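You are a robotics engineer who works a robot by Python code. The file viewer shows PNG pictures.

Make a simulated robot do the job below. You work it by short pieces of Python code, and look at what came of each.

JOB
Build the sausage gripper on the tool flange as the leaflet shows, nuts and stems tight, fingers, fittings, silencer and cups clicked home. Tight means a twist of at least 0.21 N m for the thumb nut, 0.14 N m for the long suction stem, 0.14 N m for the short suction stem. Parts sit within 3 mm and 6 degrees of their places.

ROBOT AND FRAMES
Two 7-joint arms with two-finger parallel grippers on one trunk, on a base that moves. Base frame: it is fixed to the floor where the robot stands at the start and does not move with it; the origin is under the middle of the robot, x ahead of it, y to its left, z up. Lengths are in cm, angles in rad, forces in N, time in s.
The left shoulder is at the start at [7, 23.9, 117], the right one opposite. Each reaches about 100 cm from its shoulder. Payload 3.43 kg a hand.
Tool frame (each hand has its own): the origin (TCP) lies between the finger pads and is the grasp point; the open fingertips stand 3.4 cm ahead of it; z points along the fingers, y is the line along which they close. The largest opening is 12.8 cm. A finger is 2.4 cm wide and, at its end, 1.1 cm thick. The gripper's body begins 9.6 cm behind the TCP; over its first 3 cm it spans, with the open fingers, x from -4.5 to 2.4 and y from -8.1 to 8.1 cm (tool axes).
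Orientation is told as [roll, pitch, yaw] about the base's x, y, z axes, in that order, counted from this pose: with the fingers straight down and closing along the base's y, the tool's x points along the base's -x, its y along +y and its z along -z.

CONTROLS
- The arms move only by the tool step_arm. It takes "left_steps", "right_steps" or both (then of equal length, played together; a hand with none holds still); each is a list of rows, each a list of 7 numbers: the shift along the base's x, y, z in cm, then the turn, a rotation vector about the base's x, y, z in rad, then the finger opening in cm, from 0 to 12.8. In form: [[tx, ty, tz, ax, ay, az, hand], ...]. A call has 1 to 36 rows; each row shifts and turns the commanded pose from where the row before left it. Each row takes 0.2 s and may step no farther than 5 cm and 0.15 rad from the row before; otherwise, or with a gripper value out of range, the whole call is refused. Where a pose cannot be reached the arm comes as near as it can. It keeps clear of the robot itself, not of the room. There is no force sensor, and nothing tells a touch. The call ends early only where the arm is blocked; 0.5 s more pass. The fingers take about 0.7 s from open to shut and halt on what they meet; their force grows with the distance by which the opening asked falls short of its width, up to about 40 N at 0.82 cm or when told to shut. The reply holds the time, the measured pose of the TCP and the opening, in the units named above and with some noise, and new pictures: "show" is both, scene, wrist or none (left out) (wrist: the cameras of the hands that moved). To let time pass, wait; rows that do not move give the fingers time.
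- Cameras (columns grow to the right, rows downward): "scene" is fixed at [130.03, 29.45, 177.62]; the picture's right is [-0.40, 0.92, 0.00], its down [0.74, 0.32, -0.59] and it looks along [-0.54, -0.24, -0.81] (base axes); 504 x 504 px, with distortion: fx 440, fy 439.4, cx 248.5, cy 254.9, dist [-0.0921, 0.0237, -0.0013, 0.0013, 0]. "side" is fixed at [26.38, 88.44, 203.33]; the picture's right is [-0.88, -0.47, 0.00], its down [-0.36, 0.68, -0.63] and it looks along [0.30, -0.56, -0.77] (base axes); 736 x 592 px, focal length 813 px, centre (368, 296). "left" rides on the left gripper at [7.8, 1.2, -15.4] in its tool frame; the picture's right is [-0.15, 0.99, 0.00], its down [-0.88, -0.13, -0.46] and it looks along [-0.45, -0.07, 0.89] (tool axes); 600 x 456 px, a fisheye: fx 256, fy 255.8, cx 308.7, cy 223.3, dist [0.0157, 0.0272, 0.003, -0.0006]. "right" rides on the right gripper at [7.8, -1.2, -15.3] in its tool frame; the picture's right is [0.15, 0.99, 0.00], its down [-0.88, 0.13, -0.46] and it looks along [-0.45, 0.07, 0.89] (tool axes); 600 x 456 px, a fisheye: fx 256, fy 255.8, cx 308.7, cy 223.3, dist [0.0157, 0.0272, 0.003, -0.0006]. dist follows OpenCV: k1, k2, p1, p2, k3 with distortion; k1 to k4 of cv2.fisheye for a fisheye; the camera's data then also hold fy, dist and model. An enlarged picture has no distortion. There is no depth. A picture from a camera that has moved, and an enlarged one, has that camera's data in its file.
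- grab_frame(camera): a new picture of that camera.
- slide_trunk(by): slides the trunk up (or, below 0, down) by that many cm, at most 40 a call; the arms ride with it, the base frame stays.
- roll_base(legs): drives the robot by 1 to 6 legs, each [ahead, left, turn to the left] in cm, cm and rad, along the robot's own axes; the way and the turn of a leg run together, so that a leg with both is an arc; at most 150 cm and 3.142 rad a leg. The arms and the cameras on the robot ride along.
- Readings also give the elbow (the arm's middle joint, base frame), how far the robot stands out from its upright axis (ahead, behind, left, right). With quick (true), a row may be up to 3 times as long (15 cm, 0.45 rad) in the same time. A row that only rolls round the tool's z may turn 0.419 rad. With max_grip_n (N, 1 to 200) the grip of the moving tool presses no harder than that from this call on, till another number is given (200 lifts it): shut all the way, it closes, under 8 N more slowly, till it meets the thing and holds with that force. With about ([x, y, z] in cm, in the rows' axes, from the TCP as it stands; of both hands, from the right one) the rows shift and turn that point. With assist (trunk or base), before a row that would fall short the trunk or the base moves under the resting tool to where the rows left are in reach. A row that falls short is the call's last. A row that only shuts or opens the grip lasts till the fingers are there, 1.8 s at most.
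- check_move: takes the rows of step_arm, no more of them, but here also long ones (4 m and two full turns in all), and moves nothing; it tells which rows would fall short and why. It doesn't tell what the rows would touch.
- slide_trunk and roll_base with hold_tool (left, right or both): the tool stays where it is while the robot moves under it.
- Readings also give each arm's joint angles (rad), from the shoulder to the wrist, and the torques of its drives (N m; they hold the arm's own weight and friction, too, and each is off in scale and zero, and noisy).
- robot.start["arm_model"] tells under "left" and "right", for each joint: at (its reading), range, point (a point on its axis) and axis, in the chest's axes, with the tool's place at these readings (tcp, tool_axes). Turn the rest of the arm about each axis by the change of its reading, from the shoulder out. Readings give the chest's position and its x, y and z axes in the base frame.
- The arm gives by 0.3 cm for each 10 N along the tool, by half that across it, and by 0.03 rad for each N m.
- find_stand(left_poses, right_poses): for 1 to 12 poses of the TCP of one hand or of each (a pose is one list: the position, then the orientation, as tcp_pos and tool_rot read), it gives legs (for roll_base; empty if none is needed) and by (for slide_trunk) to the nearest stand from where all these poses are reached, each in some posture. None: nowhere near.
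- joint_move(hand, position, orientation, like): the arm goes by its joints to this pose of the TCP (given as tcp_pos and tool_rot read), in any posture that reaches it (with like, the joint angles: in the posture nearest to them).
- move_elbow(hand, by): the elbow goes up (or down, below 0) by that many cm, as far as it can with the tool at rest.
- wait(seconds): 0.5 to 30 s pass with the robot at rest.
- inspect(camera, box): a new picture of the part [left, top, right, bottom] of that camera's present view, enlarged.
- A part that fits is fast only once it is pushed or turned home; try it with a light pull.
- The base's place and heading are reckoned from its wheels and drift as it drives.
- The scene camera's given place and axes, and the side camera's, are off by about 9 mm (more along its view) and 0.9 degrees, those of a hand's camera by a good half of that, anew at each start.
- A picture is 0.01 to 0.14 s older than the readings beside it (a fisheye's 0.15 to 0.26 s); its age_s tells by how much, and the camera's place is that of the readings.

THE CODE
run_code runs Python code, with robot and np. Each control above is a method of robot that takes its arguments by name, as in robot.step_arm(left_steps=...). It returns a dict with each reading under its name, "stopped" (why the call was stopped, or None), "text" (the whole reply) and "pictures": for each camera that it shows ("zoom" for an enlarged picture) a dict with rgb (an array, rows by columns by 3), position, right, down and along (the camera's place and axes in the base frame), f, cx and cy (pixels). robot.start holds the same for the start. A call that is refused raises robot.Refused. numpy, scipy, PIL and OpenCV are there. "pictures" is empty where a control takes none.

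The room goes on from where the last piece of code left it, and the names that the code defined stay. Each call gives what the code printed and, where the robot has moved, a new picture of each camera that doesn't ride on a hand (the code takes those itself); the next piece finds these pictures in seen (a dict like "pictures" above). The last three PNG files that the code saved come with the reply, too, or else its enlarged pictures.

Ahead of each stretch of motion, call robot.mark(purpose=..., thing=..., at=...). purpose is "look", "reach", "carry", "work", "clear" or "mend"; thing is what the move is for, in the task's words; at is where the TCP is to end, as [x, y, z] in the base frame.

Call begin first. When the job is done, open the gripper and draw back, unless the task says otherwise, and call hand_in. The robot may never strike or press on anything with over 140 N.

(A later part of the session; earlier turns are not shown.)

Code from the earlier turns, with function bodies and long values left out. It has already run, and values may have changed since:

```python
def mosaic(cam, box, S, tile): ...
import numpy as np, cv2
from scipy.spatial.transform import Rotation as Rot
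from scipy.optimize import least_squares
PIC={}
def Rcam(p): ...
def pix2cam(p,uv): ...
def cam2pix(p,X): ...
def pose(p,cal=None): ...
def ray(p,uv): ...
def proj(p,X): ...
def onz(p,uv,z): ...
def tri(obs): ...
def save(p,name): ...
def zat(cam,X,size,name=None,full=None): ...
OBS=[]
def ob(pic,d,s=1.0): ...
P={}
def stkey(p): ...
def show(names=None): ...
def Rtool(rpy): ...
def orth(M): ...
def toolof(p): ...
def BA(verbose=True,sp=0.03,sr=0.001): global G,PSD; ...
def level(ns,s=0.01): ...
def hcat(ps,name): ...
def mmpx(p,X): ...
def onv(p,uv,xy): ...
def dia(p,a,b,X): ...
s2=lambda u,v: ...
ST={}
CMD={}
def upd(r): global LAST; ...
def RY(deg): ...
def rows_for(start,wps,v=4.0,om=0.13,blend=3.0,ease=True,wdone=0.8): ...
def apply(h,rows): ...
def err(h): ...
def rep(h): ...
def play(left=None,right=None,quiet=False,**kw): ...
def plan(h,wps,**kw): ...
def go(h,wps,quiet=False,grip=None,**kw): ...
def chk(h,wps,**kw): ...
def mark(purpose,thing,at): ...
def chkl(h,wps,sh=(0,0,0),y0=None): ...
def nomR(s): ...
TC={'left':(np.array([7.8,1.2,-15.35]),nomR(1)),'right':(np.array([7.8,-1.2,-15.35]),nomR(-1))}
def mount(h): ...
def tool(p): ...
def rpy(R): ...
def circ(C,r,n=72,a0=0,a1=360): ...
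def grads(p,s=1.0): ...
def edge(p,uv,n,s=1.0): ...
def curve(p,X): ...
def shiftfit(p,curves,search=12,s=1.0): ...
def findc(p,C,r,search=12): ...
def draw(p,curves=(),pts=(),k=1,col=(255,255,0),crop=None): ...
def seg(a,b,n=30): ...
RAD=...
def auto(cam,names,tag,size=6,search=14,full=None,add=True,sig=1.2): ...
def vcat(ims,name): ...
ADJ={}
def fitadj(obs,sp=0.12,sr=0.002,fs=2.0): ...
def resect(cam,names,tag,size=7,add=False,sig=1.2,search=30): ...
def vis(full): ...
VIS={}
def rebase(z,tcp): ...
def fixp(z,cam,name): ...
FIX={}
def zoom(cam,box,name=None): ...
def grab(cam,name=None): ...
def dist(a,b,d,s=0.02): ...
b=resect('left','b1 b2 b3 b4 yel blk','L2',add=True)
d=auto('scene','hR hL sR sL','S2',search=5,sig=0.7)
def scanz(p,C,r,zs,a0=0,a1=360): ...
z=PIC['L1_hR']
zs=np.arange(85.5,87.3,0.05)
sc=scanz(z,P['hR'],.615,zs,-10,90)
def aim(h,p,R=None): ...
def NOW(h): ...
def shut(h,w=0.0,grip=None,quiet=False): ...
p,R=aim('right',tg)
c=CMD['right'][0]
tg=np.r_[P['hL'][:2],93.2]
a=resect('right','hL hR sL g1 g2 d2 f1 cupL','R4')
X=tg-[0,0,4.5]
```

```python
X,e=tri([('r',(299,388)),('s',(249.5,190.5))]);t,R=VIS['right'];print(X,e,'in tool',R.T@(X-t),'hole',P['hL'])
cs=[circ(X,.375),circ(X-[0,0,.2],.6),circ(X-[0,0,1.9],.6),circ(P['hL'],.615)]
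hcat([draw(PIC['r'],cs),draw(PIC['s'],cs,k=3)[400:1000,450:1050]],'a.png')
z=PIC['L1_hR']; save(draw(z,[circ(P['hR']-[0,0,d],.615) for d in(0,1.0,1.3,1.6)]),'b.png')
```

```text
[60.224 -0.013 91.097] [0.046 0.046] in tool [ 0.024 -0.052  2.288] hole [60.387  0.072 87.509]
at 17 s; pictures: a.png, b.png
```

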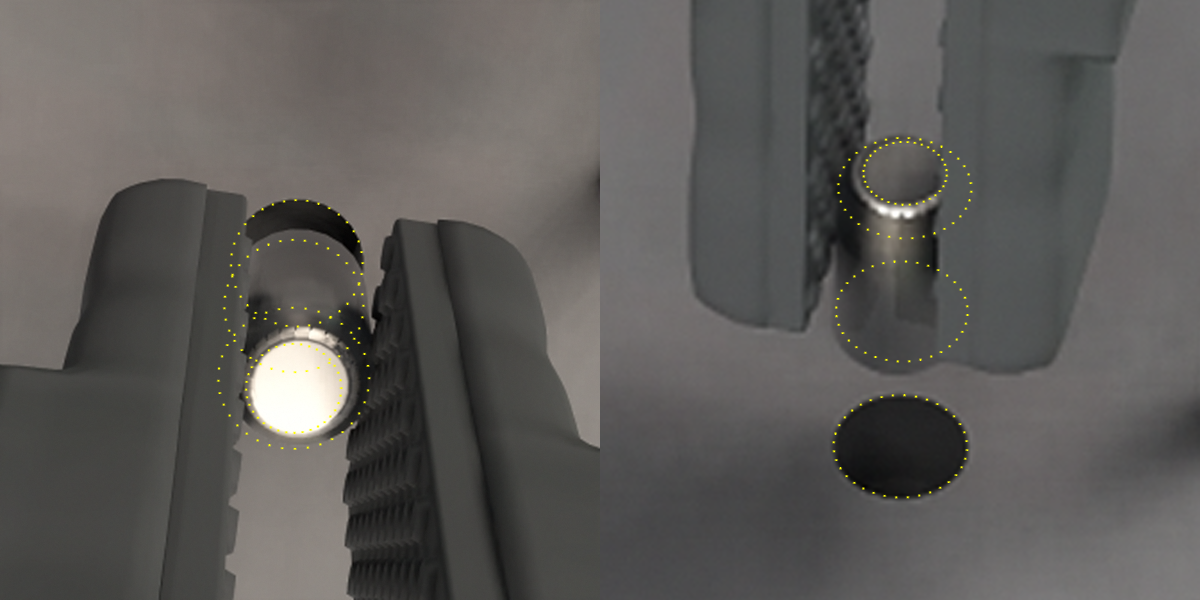

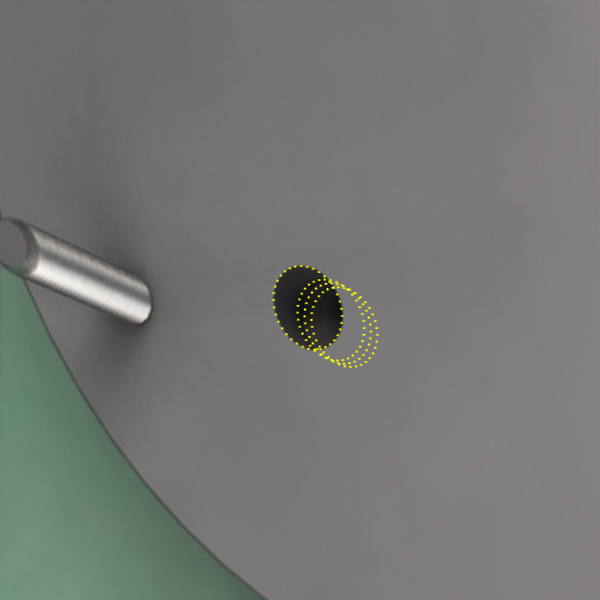

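```python
def rel(h,d,rot=None,w=None,n=None,quiet=False,v=1.0,**kw):
    d=np.array(d,float); rot=np.zeros(3) if rot is None else np.array(rot,float)
    n=n or max(1,int(np.ceil(max(np.linalg.norm(d)/v,np.linalg.norm(rot)/0.12))))
    return play(**{h:[np.r_[d/n,rot/n,CMD[h][2] if w is None else w]]*n},quiet=quiet,**kw)
dw=R.T@(X-t)
d=P['hL']-X; mark('carry','dowel pin',np.r_[P['hL'][:2],91])
rel('right',[d[0],d[1],-1.1],n=2)
a=resect('right','hR sL g1 g2 f1 cupL','R5'); t,R=VIS['right']; X=t+R@dw; print('dowel top',X,X-P['hL'])
cs=[circ(X,.375),circ(X-[0,0,2.1],.59),circ(P['hL'],.615)]
hcat([draw(zat('right',X-[0,0,2],5,'r'),cs),draw(zat('scene',X-[0,0,2],5,'s'),cs,k=3)[400:1000,450:1050]],'a.png')
```

```text
right p [60.41  0.06 92.29] rpy [-0.002 -0.003] 10.2 w 1.09 | err [-0.14  -0.096  0.19 ] [-1.44  -3.305  1.719] | q [ 1.49  0.3  -1.5   2.09 -1.62  1.65 -1.54] tau [23.66 -2.   11.26 -0.32 -0.1   0.25  0.2 ]
R5 adj [-0.005  0.066 -0.126  0.329  1.048 -0.07 ] res {'hR': 0.6, 'sL': 0.9, 'g1': 0.5, 'g2': 0.5, 'f1': 1.8, 'cupL': 1.1}
 vision tcp [60.403  0.07  92.43 ] rpy [-1.316 -0.959] 10.17 | -cmd [-0.147 -0.086  0.33 ] [-1.126 -1.175  1.308] | -read [-0.007  0.01   0.14 ] | -cam [-0.007  0.01   0.14 ]
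dowel top [60.391  0.012 90.142] [ 0.004 -0.059  2.633]
at 18 s; pictures: scene, side, a.png
```

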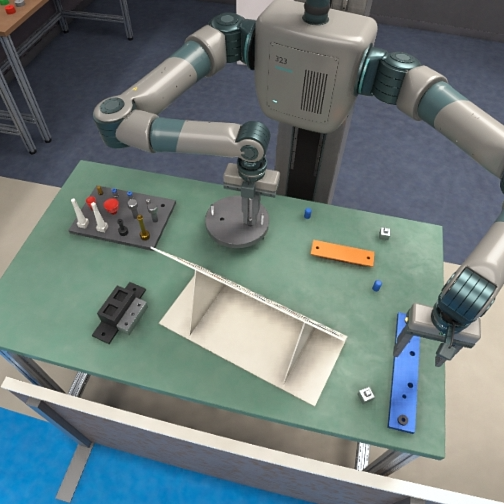

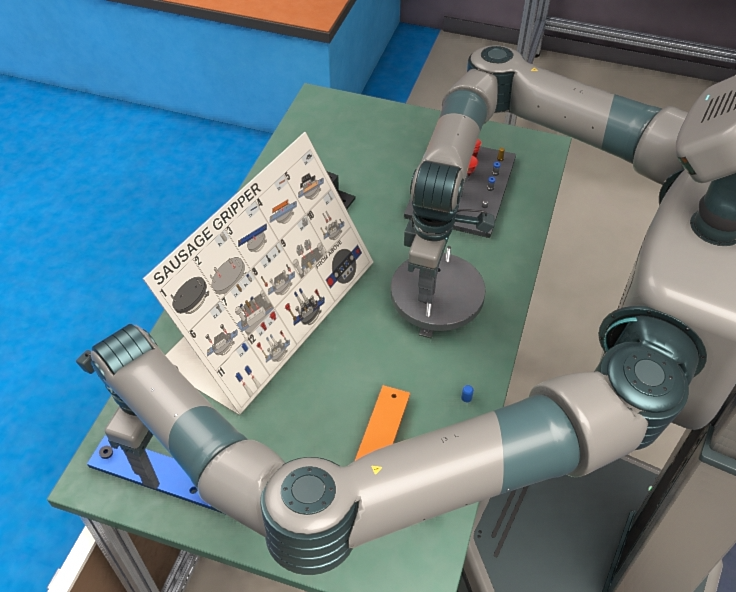

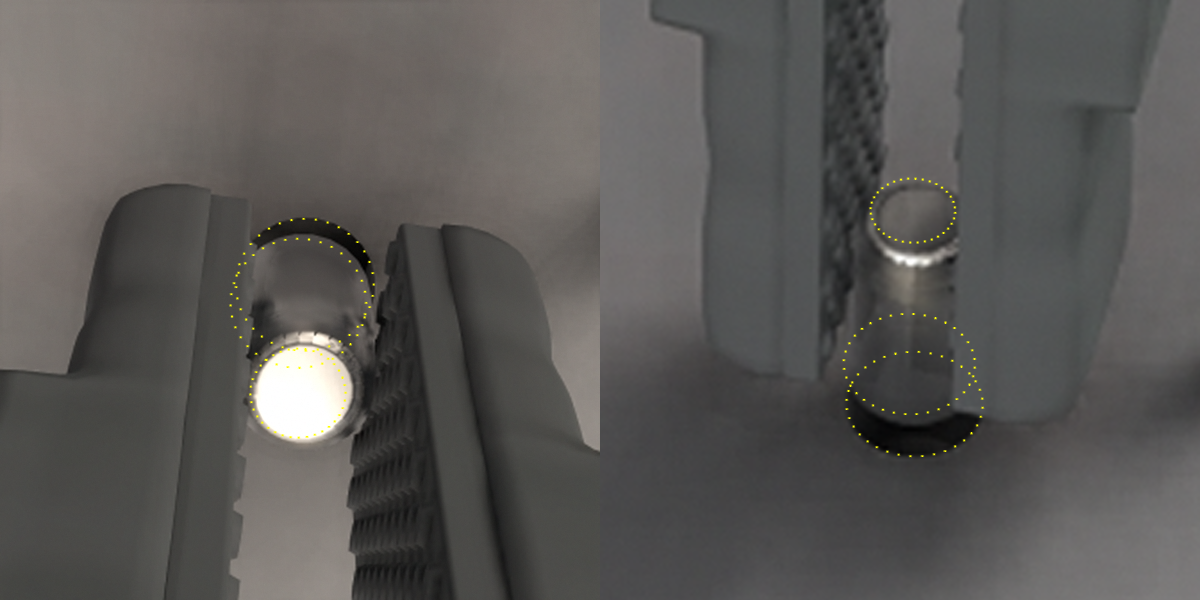

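```python
mark('work','dowel pin',np.r_[P['hL'][:2],91])
rel('right',[0,0.02,-1.4],n=3)
a=resect('right','hR sL g1 g2 f1 cupL','R6'); t,R=VIS['right']; X=t+R@dw; print('dowel top',X,X-P['hL'])
cs=[circ(X,.375),circ(P['hL'],.615)]
hcat([draw(zat('right',X,5,'r'),cs),draw(zat('scene',X,5,'s'),cs,k=3)[400:1000,450:1050]],'a.png')
```

```text
right p [60.44  0.16 90.81] rpy [-0.003 -0.003] 10.2 w 1.09 | err [-0.11  -0.016  0.11 ] [-2.424 -3.482  1.717] | q [ 1.48  0.3  -1.53  2.08 -1.65  1.63 -1.54] tau [23.72 -2.82 10.88 -0.33  0.02 -0.07  0.19]
R6 adj [-0.074  0.05  -0.055 -1.02   2.992 -1.383] res {'hR': 2.6, 'sL': 0.7, 'g1': 1.0, 'g2': 0.9, 'f1': 3.9, 'cupL': 11.0}
 vision tcp [60.481  0.144 90.889] rpy [-0.97  -2.577] 10.25 | -cmd [-0.07  -0.032  0.189] [-0.5   -2.708  2.679] | -read [ 0.041 -0.016  0.079] | -cam [ 0.041 -0.016  0.079]
dowel top [60.472  0.088 88.601] [0.085 0.016 1.092]
at 19 s; pictures: scene, side, a.png
```

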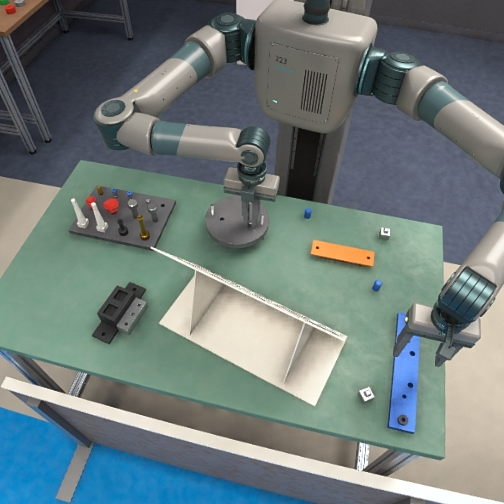

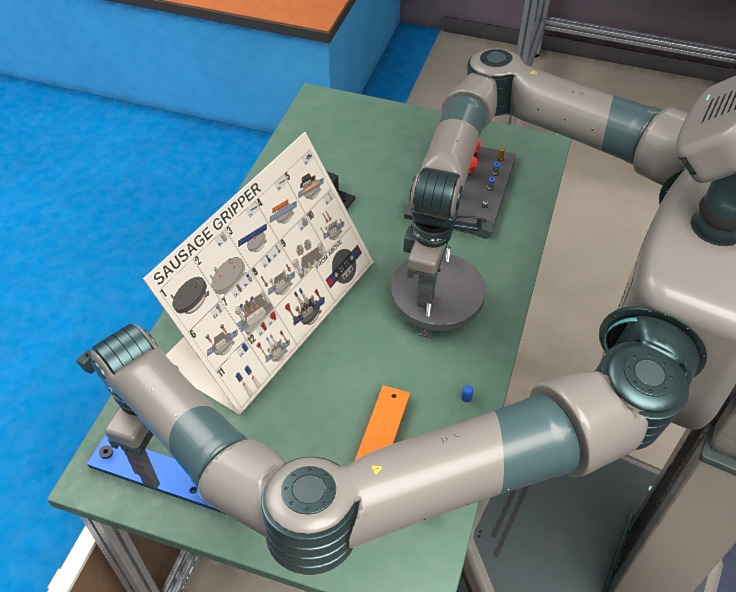

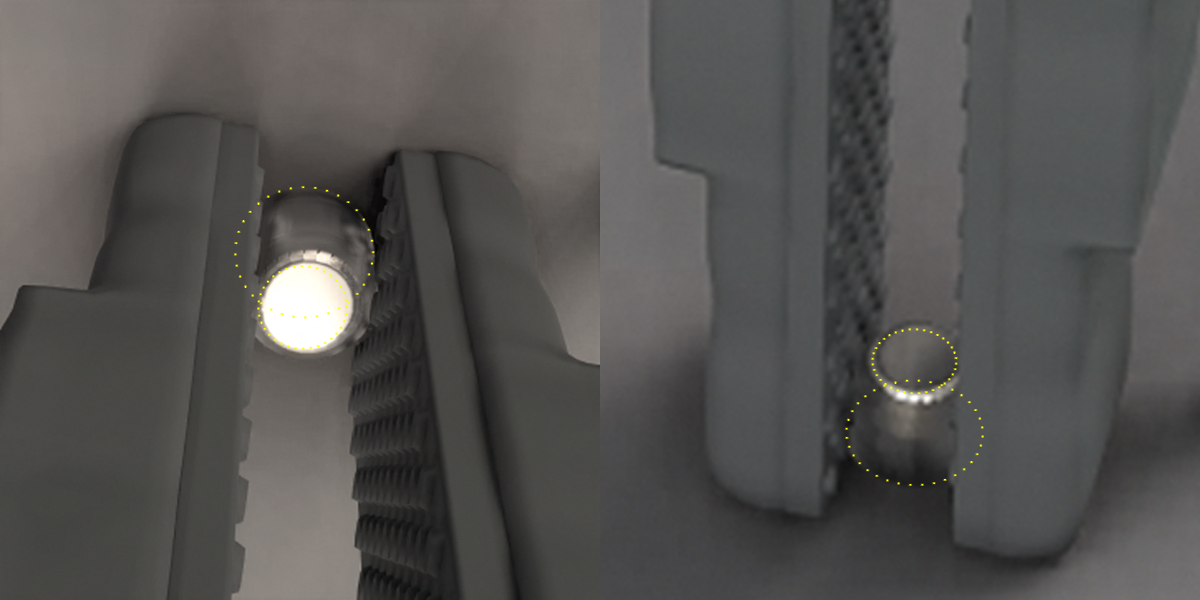

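```python
c=CMD['right'][0]; mark('clear','dowel pin',c+[0,0,5])
shut('right',2.0,quiet=True)
tg=np.r_[P['d2'][:2],87.15]; mark('reach','second dowel pin',tg)
go('right',[(np.r_[c[:2],97],None,2.0),(np.r_[tg[:2]+[0,4],96],None,2.4),(np.r_[tg[:2],92],None,2.4),(tg,None,2.4)],blend=2.5)
a=resect('right','f1 f2 cupL cupS n2 d2 sR','R7')
s=zat('scene',P['hL'],5,'s');dd=zat('side',P['hL'],5,'d')
hcat([zat('right',P['d2'],5),s,dd],'a.png');save(a,'b.png')
```

```text
right p [ 61.83 -32.29  87.07] rpy [ 0.    -0.003] 10.2 w 2.36 | err [ 0.004 -0.131 -0.08 ] [ 0.529 -2.953  1.722] | q [ 1.35  1.11 -1.49  2.22 -1.72  1.54 -2.21] tau [16.16  0.42 10.38  0.98 -0.07  0.21  0.18]
R7 adj [ 0.096 -0.015 -0.113 -0.055  5.809  0.168] res {'f1': 1.8, 'f2': 1.0, 'cupL': 0.4, 'cupS': 0.7, 'n2': 6.5, 'd2': 1.4, 'sR': 8.2}
 vision tcp [ 61.709 -32.134  87.164] rpy [ 5.318 -2.743] 10.34 | -cmd [-0.118  0.025  0.014] [ 5.721 -1.756  4.241] | -read [-0.121  0.156  0.094] | -cam [-0.121  0.156  0.094]
at 23 s; pictures: scene, side, a.png, b.png
```

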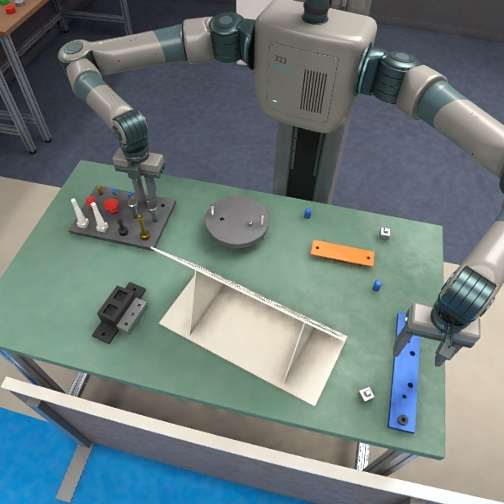

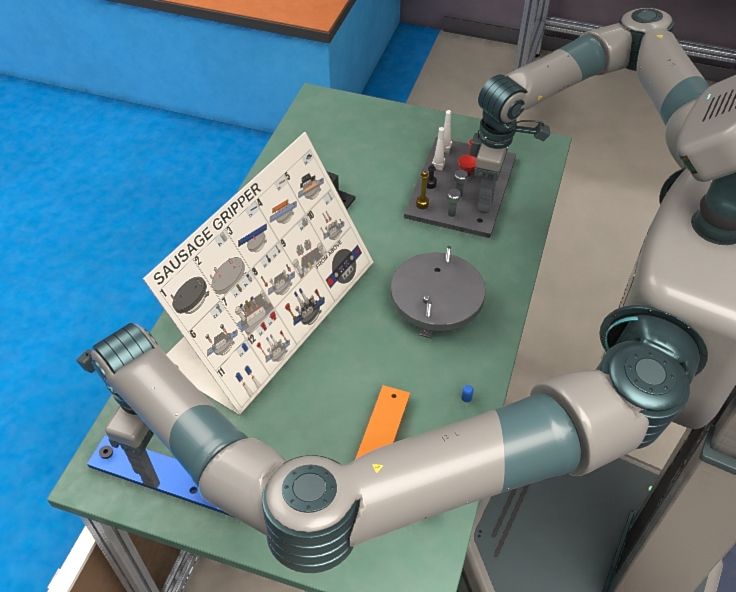

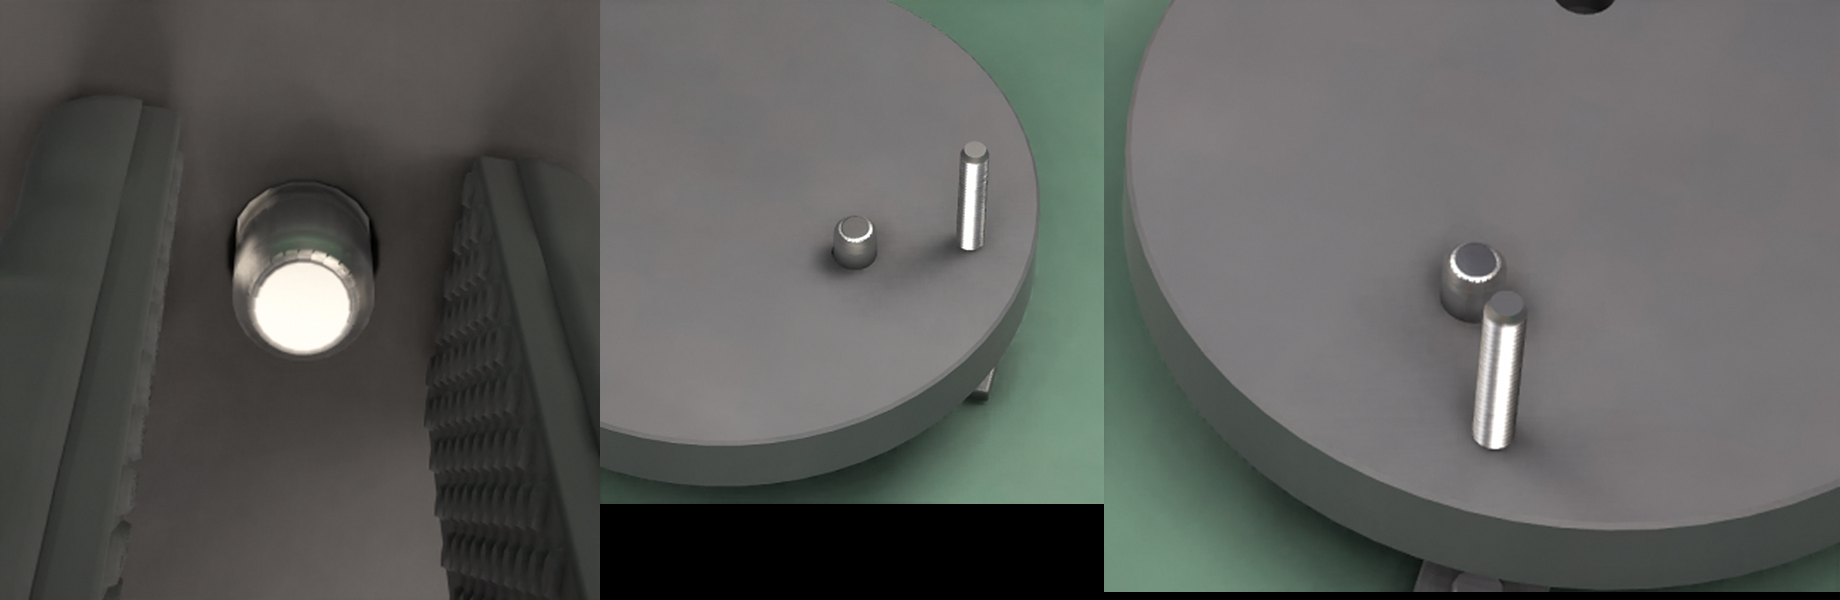

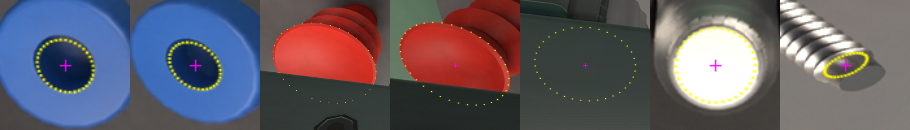

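```python
lib9=r'''
def fitadj(obs,sp=0.12,sr=0.001,fs=2.0):
    def res(a):
        r=[]
        for z,X,uv in obs:
            z['adj']=a; r.append(proj(z,X)[0]-uv)
        return np.array(r)
    a=np.zeros(6); w=np.full(len(obs),0.2)
    for c in(10,6,4,3,2,2):
        a=least_squares(lambda a:np.r_[(res(a)*w[:,None]).ravel(),a/[sp,sp,sp,sr,sr,sr]],a,x_scale=[.1,.1,.1,.002,.002,.002]).x
        w=1/(1+(np.linalg.norm(res(a),axis=1)/c)**2)/max(1.2,c/2)
    return a,res(a)
'''
open('lib9.py','w').write(lib9); exec(lib9)
print('dowel 1 top',*tri([('s',(255,227.5)),('d',(371.5,259))]))
rel('right',[0.1,0,-0.2],w=1.9,quiet=True)
shut('right',0,quiet=True)
c=CMD['right'][0]; tg=np.r_[P['hR'][:2]+[0.1,0.05],92.3]
mark('carry','second dowel pin',tg)
go('right',[(c+[0,0,4],None,None),(c+[0,3,10.5],None,None),(np.r_[tg[:2]+[0.3,-1],97.5],None,None),(tg,RY(10.1),None)],blend=2.,v=3.5)
a=resect('right','sL g1 g2 f1 f2 hR','R8')
X=tg-[0,0,3.5]
hcat([zat('right',X,5,'r'),zat('scene',X,5,'s')],'a.png');save(a,'b.png')
```

```text
dowel 1 top [60.42   0.086 88.603] [0.001 0.001]
right p [61.89 -7.63 92.4 ] rpy [0.002 0.004] 10.26 w 1.06 | err [0.01  0.122 0.1  ] [1.262 4.29  2.718] | q [ 1.5   0.5  -1.49  2.16 -1.6   1.64 -1.66] tau [24.14 -0.83 11.5  -0.02  0.05  0.26  0.21]
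R8 adj [-0.033  0.033  0.029 -0.172  1.77  -0.09 ] res {'sL': 0.7, 'g1': 0.7, 'g2': 0.4, 'f1': 1.4, 'f2': 1.2, 'hR': 2.0}
 vision tcp [61.934 -7.62  92.39 ] rpy [0.867 1.053] 10.24 | -cmd [0.055 0.132 0.09 ] [0.667 1.189 2.475] | -read [ 0.044  0.01  -0.01 ] | -cam [ 0.044  0.01  -0.01 ]
at 29 s; pictures: scene, side, a.png, b.png
```

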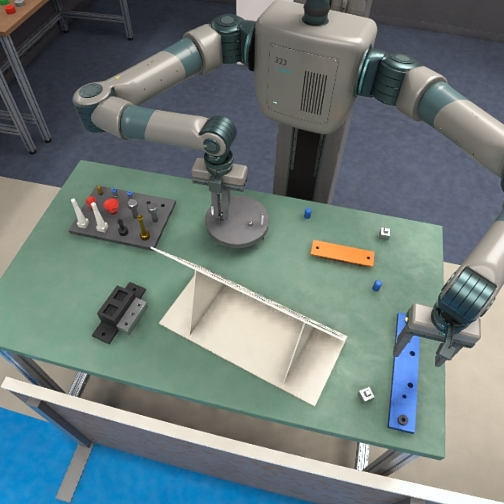

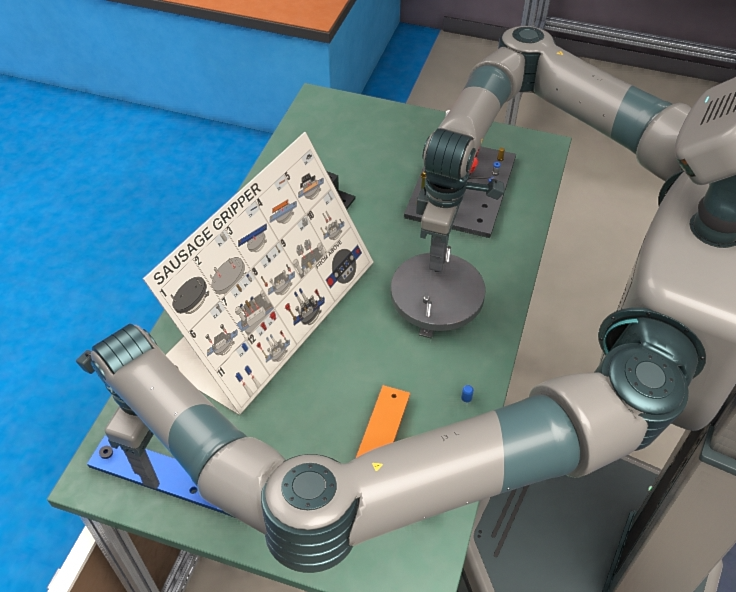

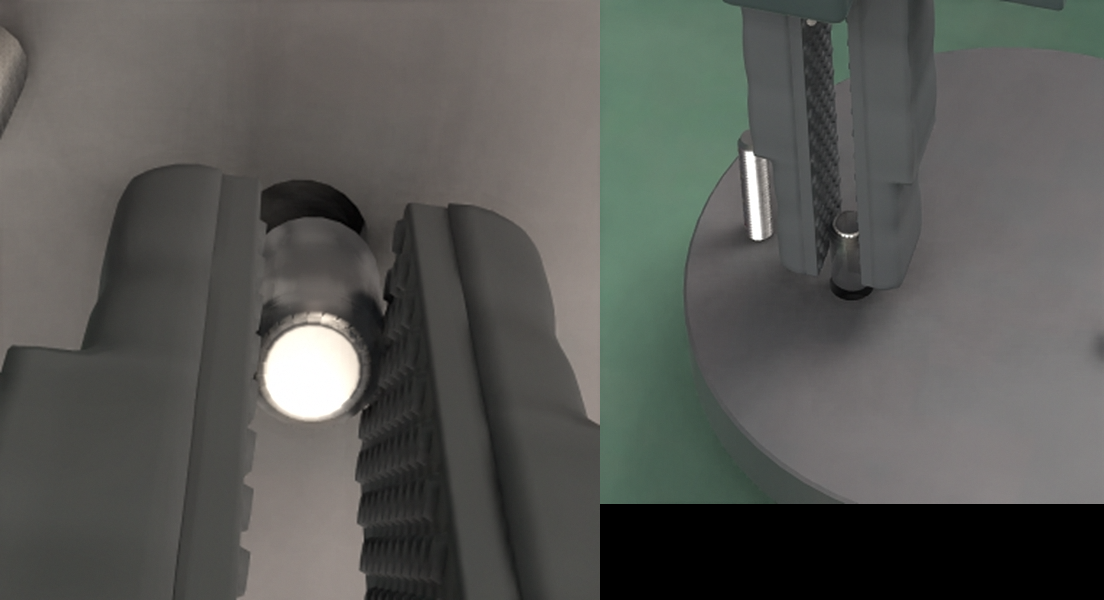

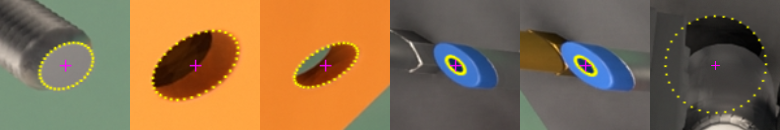

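```python
X,e=tri([('r',(312,372)),('s',(248,222.5))]);t,R=VIS['right'];print(X,e,'in tool',R.T@(X-t),'off',X-P['hR'])
d=P['hR']-X
if np.linalg.norm(d[:2])<0.4:
    mark('work','second dowel pin',np.r_[P['hR'][:2],90.9])
    dz=88.6-X[2]
    play(right=[[d[0],d[1],-0.1,0,0,0,0],[0,0,-0.3,0,0,0,0],[0,0,(dz+0.4)/2,0,0,0,0],[0,0,(dz+0.4)/2,0,0,0,0]])
    hcat([zat('right',P['hR']+[0,0,1],5,'r'),draw(zat('scene',P['hR'],5,'s'),[circ(P['hR']+[0,0,1.09],.375)],k=3)[400:1000,450:1050]],'a.png')
```

```text
[61.922 -7.69  90.184] [0.057 0.057] in tool [ 0.023 -0.068  2.206] off [0.142 0.112 2.675]
right p [61.85 -7.8  90.88] rpy [0.003 0.002] 10.26 w 1.06 | err [0.112 0.065 0.164] [2.599 2.499 2.719] | q [ 1.47  0.5  -1.51  2.16 -1.64  1.63 -1.66] tau [21.09 -0.65  9.08  0.35  0.21  0.48  0.29]
at 30 s; pictures: scene, side, a.png
```

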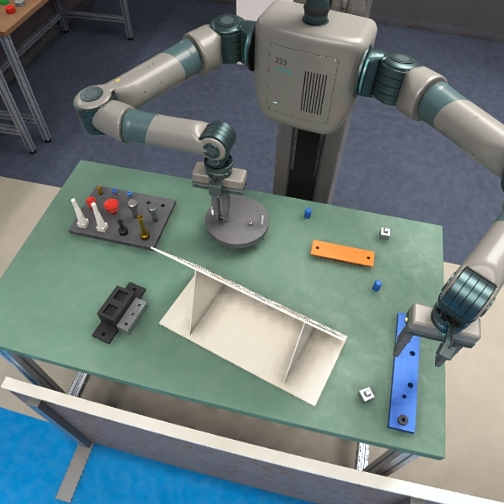

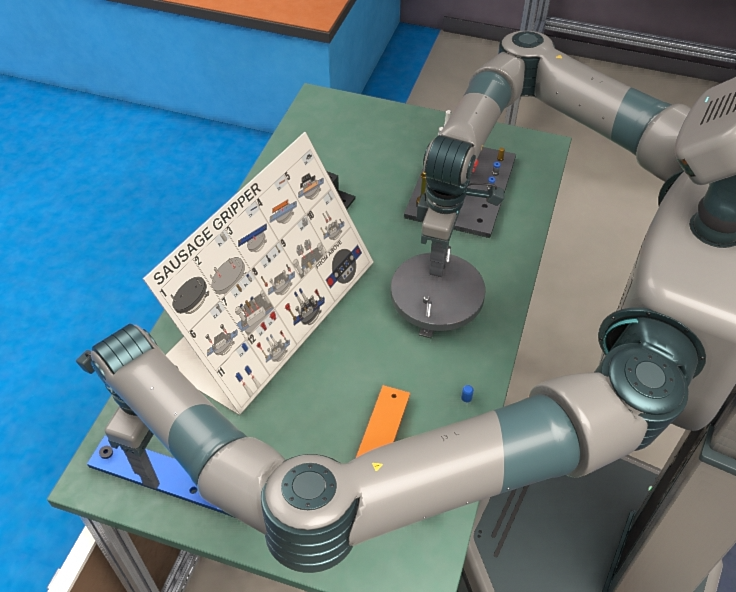

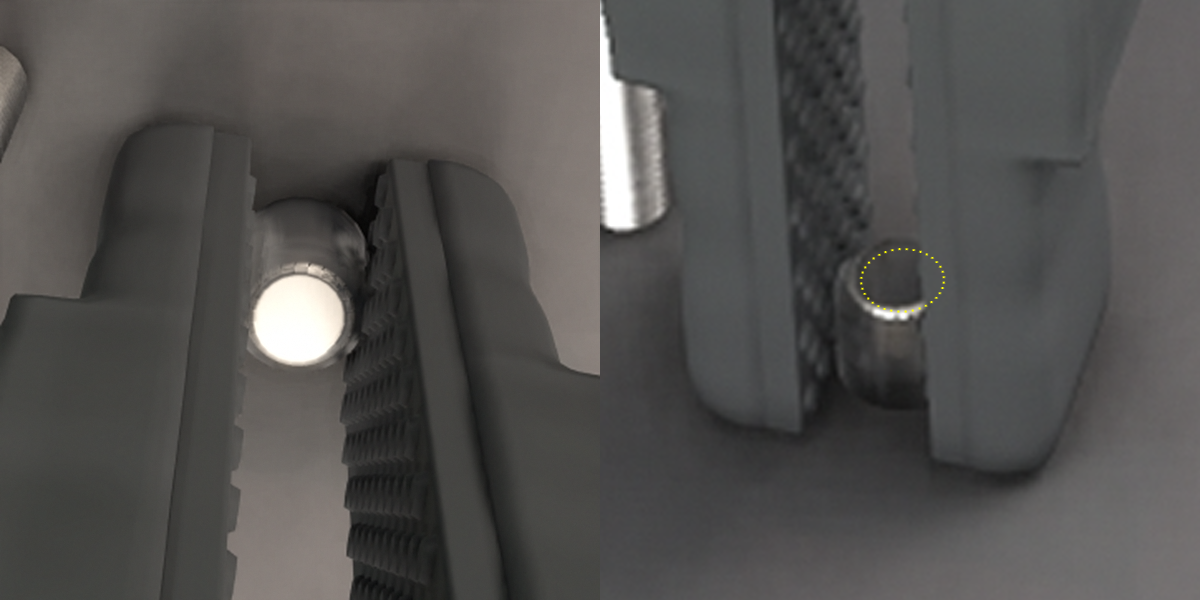

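```python
z=PIC['L2_b2']; zs=np.arange(81.8,82.6,0.02); sc=scanz(z,P['b2'],.645,zs,120,240); print('bar bottom',zs[sc.argmax()],sc.max(),P['b2'])
def plane(p,a,b):
    o,d=ray(p,[a,b]);n=np.cross(d[0],d[1]);return n/np.linalg.norm(n),o
n1,o1=plane(PIC['scene0'],(20,391),(400,479)); n2,o2=plane(PIC['left0_bar'],(355,312),(595,242))
for y in(-20,20,60):
    A=np.array([n1,n2,[0,1,0]]);print('panel top',np.linalg.solve(A,[n1@o1,n2@o2,y]))
U=(P['hL']-P['hR']+P['sL']-P['sR']);U[2]=0;U/=np.linalg.norm(U);V=np.array([U[1],-U[0],0]);PHI=np.degrees(np.arctan2(V[1],V[0]));C0=(P['sL']+P['sR'])/2;C0[2]=P['hL'][2]
print(U,V,PHI,C0,((P['hL']+P['hR'])/2-C0)@V,((P['hL']+P['hR'])/2-C0)@U)
show('B1 B2 B3 B4 bh1 m1')
barc=(P['b1']+P['b4'])/2; bd=P['blk']-P['yel']; by=np.degrees(np.arctan2(bd[1],bd[0]));print(barc,by)
bodyc=np.mean([P[k] for k in('B1','B2','B3','B4')],0)
c=CMD['right'][0]
pr=[(np.r_[c[:2],99],None,3),((72,-21,103),-70,6),((90,-21,103),-150,7),(np.r_[bodyc[:2],93],-180.3,7)]
print(chk('right',pr+[(np.r_[bodyc[:2],88.3],-180.3,7)],om=0.145),len(plan('right',pr,om=0.145)))
```

```text
bar bottom 82.05999999999995 10.103217728865872 [77.706 49.562 83.247]
panel top [115.593 -20.     57.101]
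panel top [107.351  20.     57.163]
panel top [99.109 60.    57.225]
[-0.174  0.985  0.   ] [0.985 0.174 0.   ] 10.023718414305637 [59.902 -4.074 87.509] 1.1992528045300686 -0.0006726311634356099
B1 [ 91.563 -22.472  86.94 ] [0.059 0.071 0.127]
B2 [ 91.65  -17.528  87.064] [0.065 0.072 0.136]
B3 [100.35  -17.586  86.999] [0.068 0.077 0.144]
B4 [100.309 -22.514  86.971] [0.069 0.082 0.146]
bh1 [ 88.975 -19.94   82.821] [0.059 0.07  0.127]
m1 [ 93.096 -15.61   84.68 ] [0.066 0.072 0.14 ]
[81.842 48.987 83.247] 8.840878766737765
every row is in reach 27
at 30 s; pictures: scene, side
```

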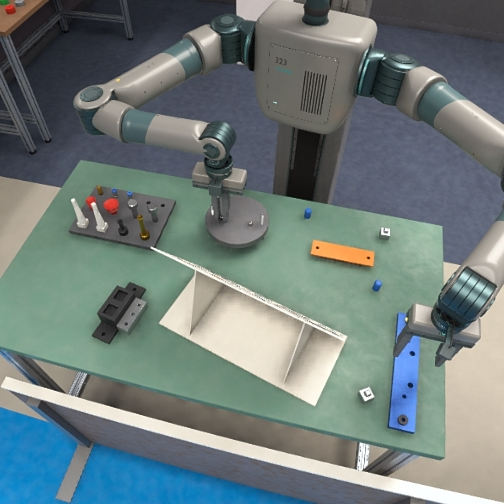

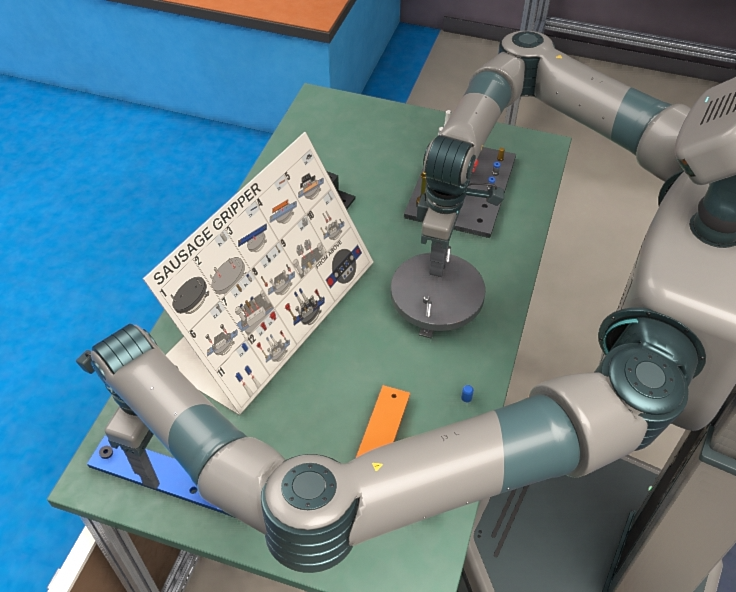

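```python
mark('clear','second dowel pin',c+[0,0,8]); shut('right',2.0,quiet=True)
vis(PIC['L2'])
tg=np.r_[barc[:2],85.75]; p,R=aim('left',tg,by+180)
mark('reach','bar (left hand) and gripper body (right hand)',tg)
pr[0]=(np.r_[c[:2],99],None,2.0)
rr=plan('right',pr,om=0.145); ll=plan('left',[(p,R,7)],v=1.5)
ll=np.vstack([np.tile([0,0,0,0,0,0,8.0],(len(rr)-len(ll),1)),ll])
play(left=ll,right=rr)
a=resect('left','b1 b2 b3 b4 blk','L3');print(tg)
s=zat('scene',P['hR'],5,'s');dd=zat('side',P['hR'],5,'d')
hcat([grab('left'),grab('right')],'a.png');hcat([s,dd],'b.png')
```

```text
vision tcp [81.868 49.212 93.06 ] rpy [ 0.963 -6.529] -171.31 | -cmd [0.108 0.291 0.06 ] [-1.944  6.307 -1.984] | -read [ 0.128  0.082 -0.   ] | -cam [-0.032 -0.018 -0.01 ]
left p [81.79 49.14 85.71] rpy [0.    0.003] -170.86 w 6.99 | err [-0.072  0.362  0.02 ] [-5.559  3.174  5.304] | q [ 1.6   0.96 -1.83  1.32 -1.5   1.34  0.51] tau [23.88 -0.13  7.72 -1.61 -0.19 -0.25  0.02]
right p [ 95.94 -19.95  92.9 ] rpy [-0.003 -0.001] 179.85 w 6.95 | err [-0.028  0.075 -0.1  ] [3.004 0.988 2.642] | q [ 1.56  0.28 -1.54  0.76 -1.59  1.58  0.48] tau [33.02 -1.16  8.29 -0.55  0.08  0.25  0.15]
L3 adj [ 0.032  0.021 -0.13   0.005 -0.036  0.125] res {'b1': 0.3, 'b2': 0.3, 'b3': 0.3, 'b4': 0.2, 'blk': 0.2}
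 vision tcp [81.831 49.109 85.835] rpy [-0.302  2.207] -170.88 | -cmd [-0.032  0.331  0.145] [-5.384  4.005  4.968] | -read [ 0.041 -0.031  0.125] | -cam [ 0.041 -0.031  0.125]
[81.842 48.987 85.75 ]
at 37 s; pictures: scene, side, a.png, b.png
```

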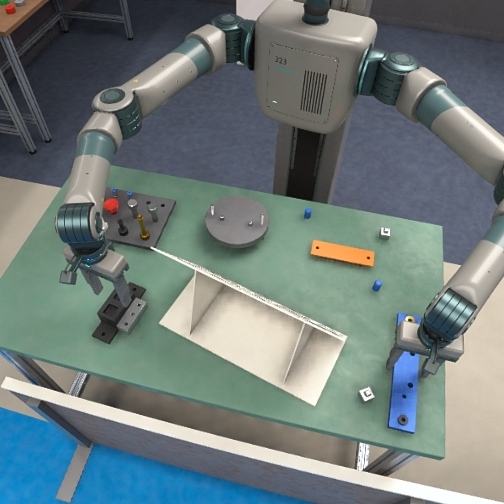

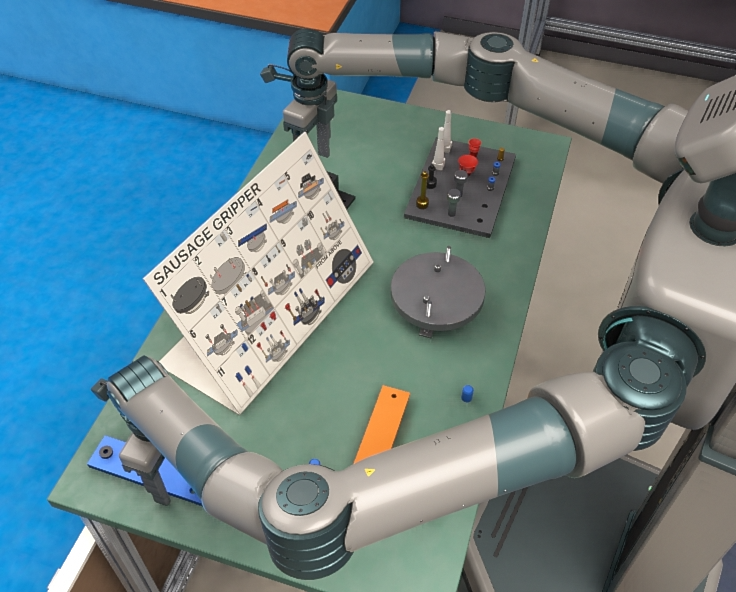

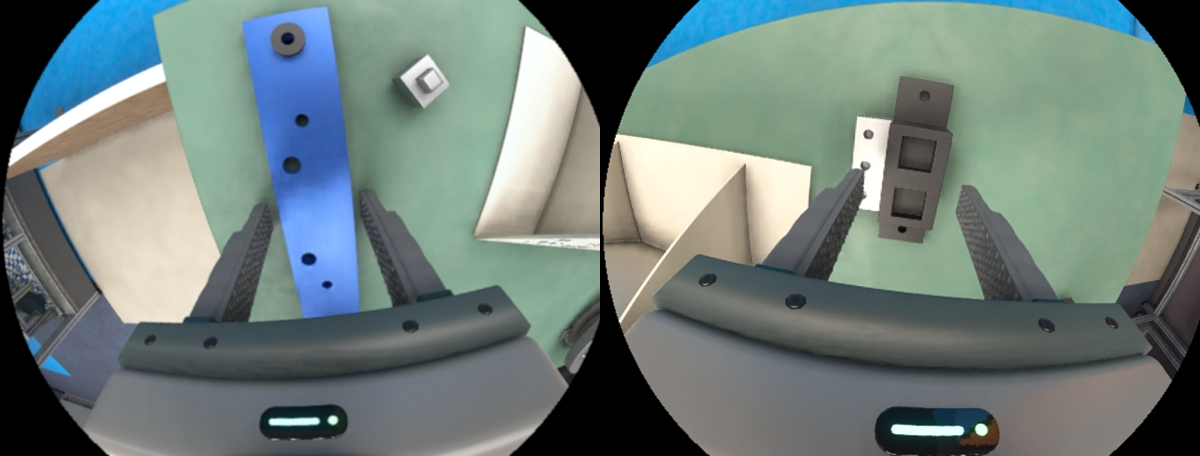

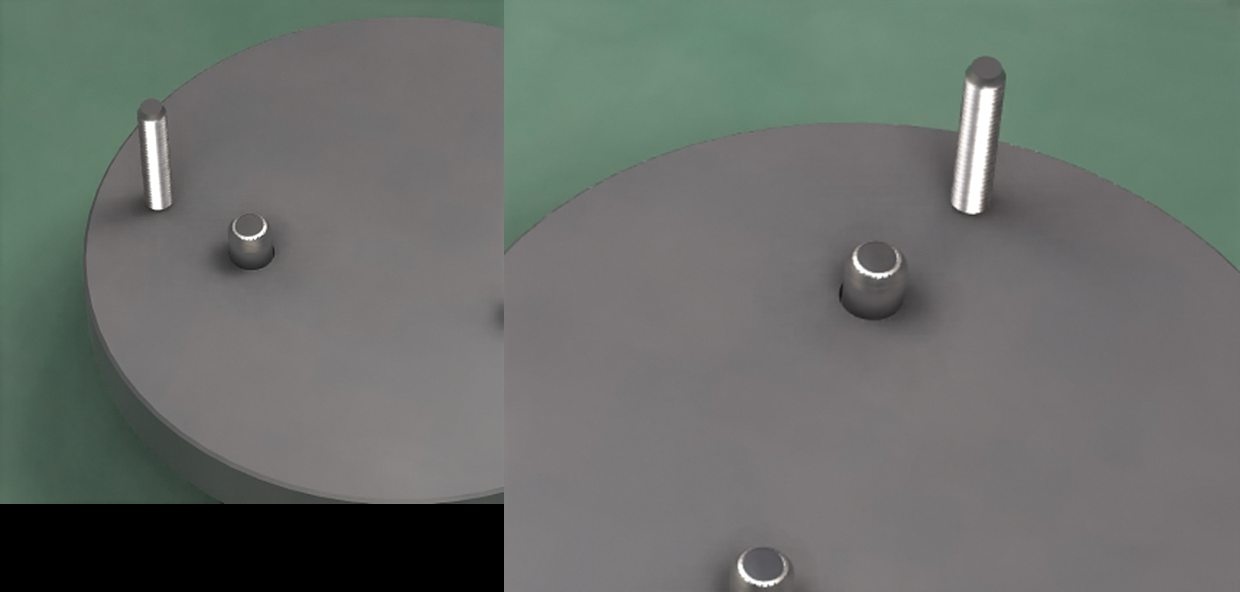

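```python
zat('left',P['jawB'],7,'L3_jawB')
p,R=aim('left',np.r_[barc[:2],85.68],by+180)
go('left',[(p,R,6.4)],quiet=True); shut('left',0,grip=40)
c=CMD['left'][0]; tg=np.r_[C0[:2],95.7]
mark('carry','bar',tg)
e=np.array([0,0.25,0.1])
wp=[(c+[0,0,5],None,None),((68,44,98),175,None),((60,18,99.5),125,None),(np.r_[tg[:2],99.5]-e,PHI+90,None),(tg-e,PHI+90,None)]
print(chk('left',wp)); go('left',wp,v=3.5,om=0.11,blend=3)
hcat([grab('left'),zat('scene',tg-[0,0,5],34),zat('side',tg-[0,0,5],30)],'a.png')
```

```text
left p [81.83 49.04 85.62] rpy [-0.001  0.002] -171.37 w 5.59 | err [-0.044  0.383  0.085] [-4.089  2.187  1.257] | q [ 1.6   0.96 -1.83  1.32 -1.5   1.35  0.5 ] tau [22.92  0.46  6.4  -2.38 -0.42 -0.03  0.1 ]
every row is in reach
left p [59.99 -4.15 95.91] rpy [ 0.003 -0.003] 100.1 w 5.59 | err [0.088 0.174 0.31 ] [2.43  3.478 1.261] | q [ 1.74  0.2  -1.67  2.02 -1.45  1.44  0.41] tau [27.23  2.87  9.47 -1.67 -0.18 -0.18  0.25]
at 44 s; pictures: scene, side, a.png
```

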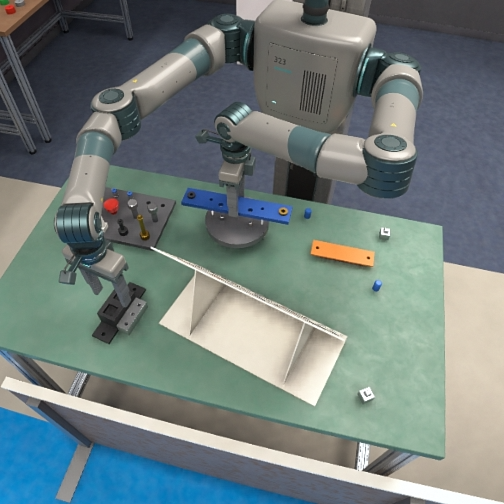

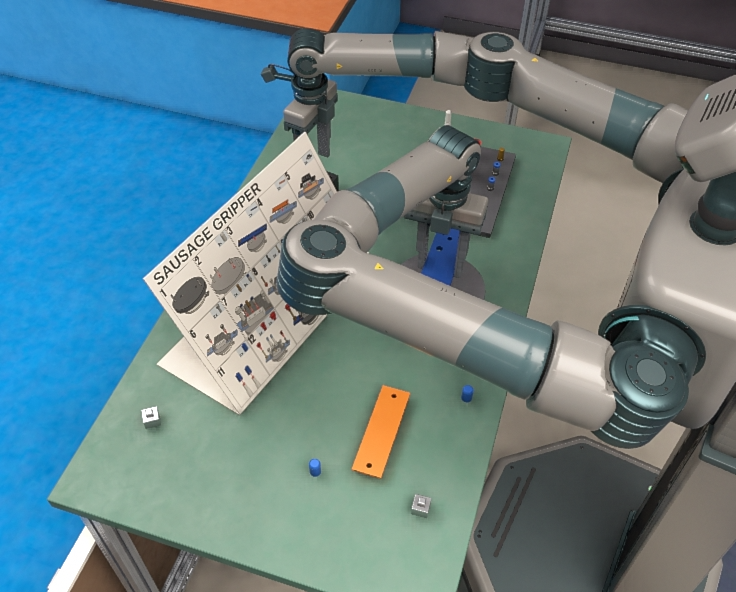

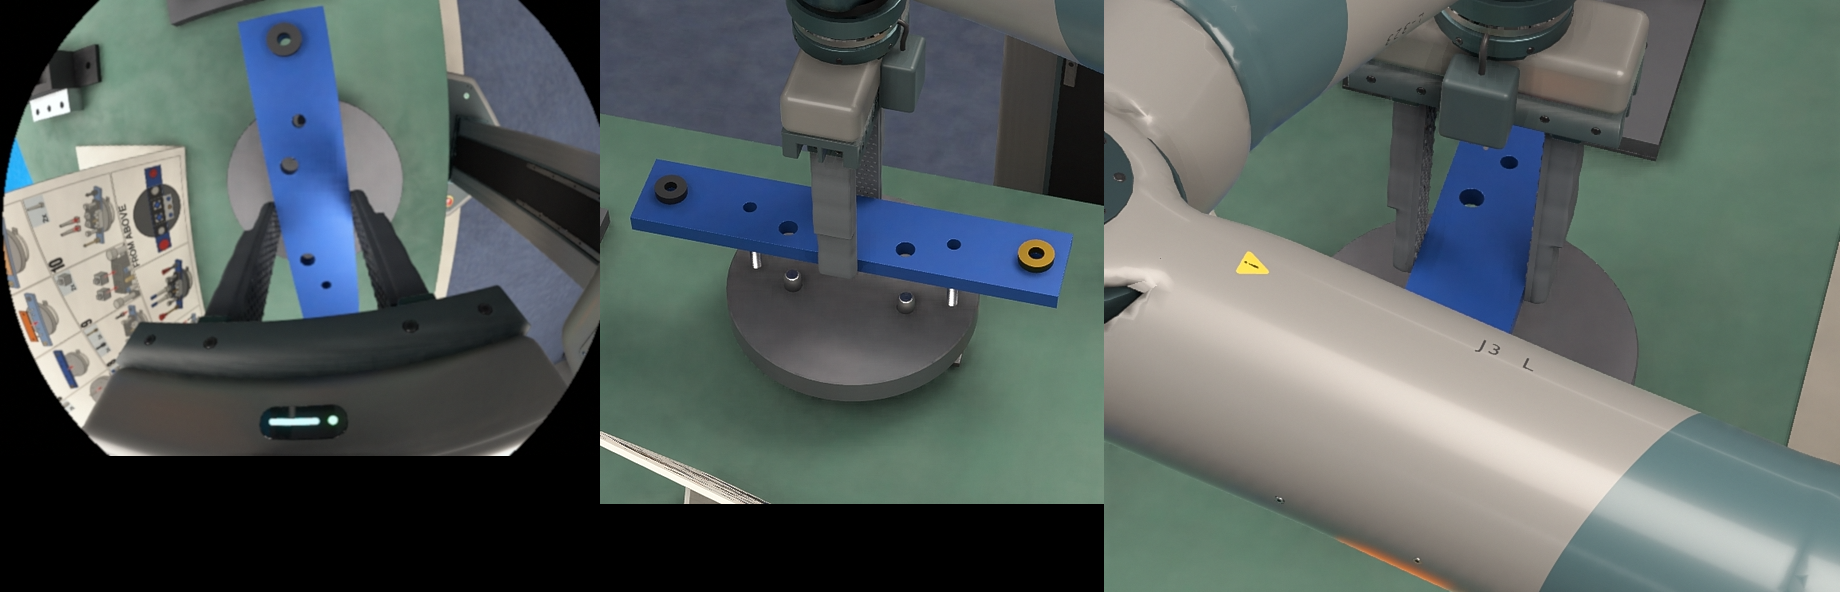

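```python
lib10=r'''
def thumb(z,C,r,uv,R=None):
    uv0=proj(z,C)[0]
    im=draw(z,[proj(z,circ(C,r))+uv-uv0],[uv]); c=np.round(uv).astype(int);h=int(max(25,r*16/mmpx(z,C)))
    im=np.pad(im,((h,h),(h,h),(0,0)))[max(c[1],0):c[1]+2*h,max(c[0],0):c[0]+2*h]
    return cv2.resize(im,(130,130),interpolation=cv2.INTER_CUBIC) if im.size else np.zeros((130,130,3),np.uint8)
def fitpart(model,t0,R0,views,world={},search=14,size=6,st=0.3,sr=0.01,man=()):
    """model name->(local xyz, radius); views cam->names; world cam->names of fixed circles; man: (pic,local xyz or world name,uv)"""
    Z=[];full={c:grab(c) for c in set(views)|set(world)}
    hands=[c for c in full if c in TC]
    for c in views:
        for n in views[c].split(): Z.append((c,n,True,zat(c,t0+R0@model[n][0],size,None,full[c])))
    for c in world:
        for n in world[c].split(): Z.append((c,n,False,zat(c,P[n],size,None,full[c])))
    x=np.zeros(6+6*len(hands)); pri=np.array([st]*3+[sr]*3+([.1]*3+[.001]*3)*len(hands))
    def setx(x):
        for c,n,m,z in Z:
            if c in hands: i=6+6*hands.index(c); z['adj']=x[i:i+6]
        for z,_,_ in man:
            if z['cam'] in hands: i=6+6*hands.index(z['cam']); z['adj']=x[i:i+6]
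        return t0+x[:3],Rot.from_rotvec(x[3:6]).as_matrix()@R0
    def XX(t,R): return [t+R@model[n][0] if m else P[n] for c,n,m,z in Z]
    rad=[model[n][1] if m else RAD[n] for c,n,m,z in Z]
    for se in(search,4):
        t,R=setx(x); uv=[findc(q[3],X,r,se*(2 if q[0] in TC and se>4 else 1))[0] for q,X,r in zip(Z,XX(t,R),rad)]
        def res(x):
            t,R=setx(x); return np.array([proj(q[3],X)[0]-u for q,X,u in zip(Z,XX(t,R),uv)]+[proj(z,P[l] if isinstance(l,str) else t+R@np.array(l))[0]-u for z,l,u in man])
        w=np.full(len(Z)+len(man),0.2)
        for c in(10,5,3,2,2):
            x=least_squares(lambda x:np.r_[(res(x)*w[:,None]).ravel(),x/pri],x,x_scale=pri).x
            w=1/(1+(np.linalg.norm(res(x),axis=1)/c)**2)/max(1.,c/2)
    r=res(x);t,R=setx(x)
    print('res',' '.join(f'{q[0][:2]}.{q[1]}:{np.linalg.norm(e):.1f}' for q,e in zip(Z,r)),np.linalg.norm(r[len(Z):],axis=1))
    for i,c in enumerate(hands):
        full[c]['adj']=x[6+6*i:12+6*i].copy(); ADJ[c]=(stkey(full[c]),full[c]['adj']); vis(full[c])
    th=[thumb(q[3],X,r_,u) for q,X,r_,u in zip(Z,XX(t,R),rad,uv)]
    if th: vcat([np.hstack(th[i:i+8]) for i in range(0,len(th),8)],'t.png')
    return t,R
def off(t,R,tt):
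    d=t-tt; rv=Rot.from_matrix(R@RF.T).as_rotvec()
    print('part off: v %.3f u %.3f z %.3f | rot about v,u,z mrad'%(d@V,d@U,d[2]),RF.T@rv*1000); return d,rv
'''
open('lib10.py','w').write(lib10); exec(lib10)
RF=np.c_[V,U,[0,0,1]]   # flange axes: v ahead, u left, z up
def F(v,u,z): return C0+RF@np.array([v,u,z],float)
bz=P['yel'][2]-P['b1'][2]; print('bush height',bz,P['blk'][2]-P['b1'][2])
BAR=dict(b1=((0,7,0),.475),b4=((0,-7,0),.475),b2=((1.2,4,0),.645),b3=((1.2,-4,0),.645),yel=((0,12.5,.6),.54),blk=((0,-12.5,.6),.42))
t,R=fitpart(BAR,ST['left']['p']-[0,0,2.45],RF,dict(scene='b1 b2 b3 b4 yel blk',side='b3 b4',left='b1 b2 b3 b4 blk'),dict(left='sR m1 bh1') if RAD.update(m1=.48,bh1=.49) is None else None)
d,rv=off(t,R,F(0,0,1.2))
```

```text
bush height 0.5954519593314416 0.6101993833508459
res sc.b1:0.2 sc.b2:0.0 sc.b3:0.7 sc.b4:0.1 sc.yel:0.5 sc.blk:0.7 si.b3:0.6 si.b4:0.9 le.b1:0.1 le.b2:0.0 le.b3:0.5 le.b4:0.3 le.blk:0.6 le.sR:4.5 le.m1:1.7 le.bh1:0.8 []
 vision tcp [59.967 -4.182 95.936] rpy [ 1.073 -2.545] 100.13 | -cmd [0.065 0.141 0.336] [2.318 1.502 1.827] | -read [-0.023 -0.032  0.026] | -cam [-0.023 -0.032  0.026]
part off: v 0.056 u -0.104 z 4.691 | rot about v,u,z mrad [3.732 1.859 5.533]
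at 44 s; pictures: t.png
```

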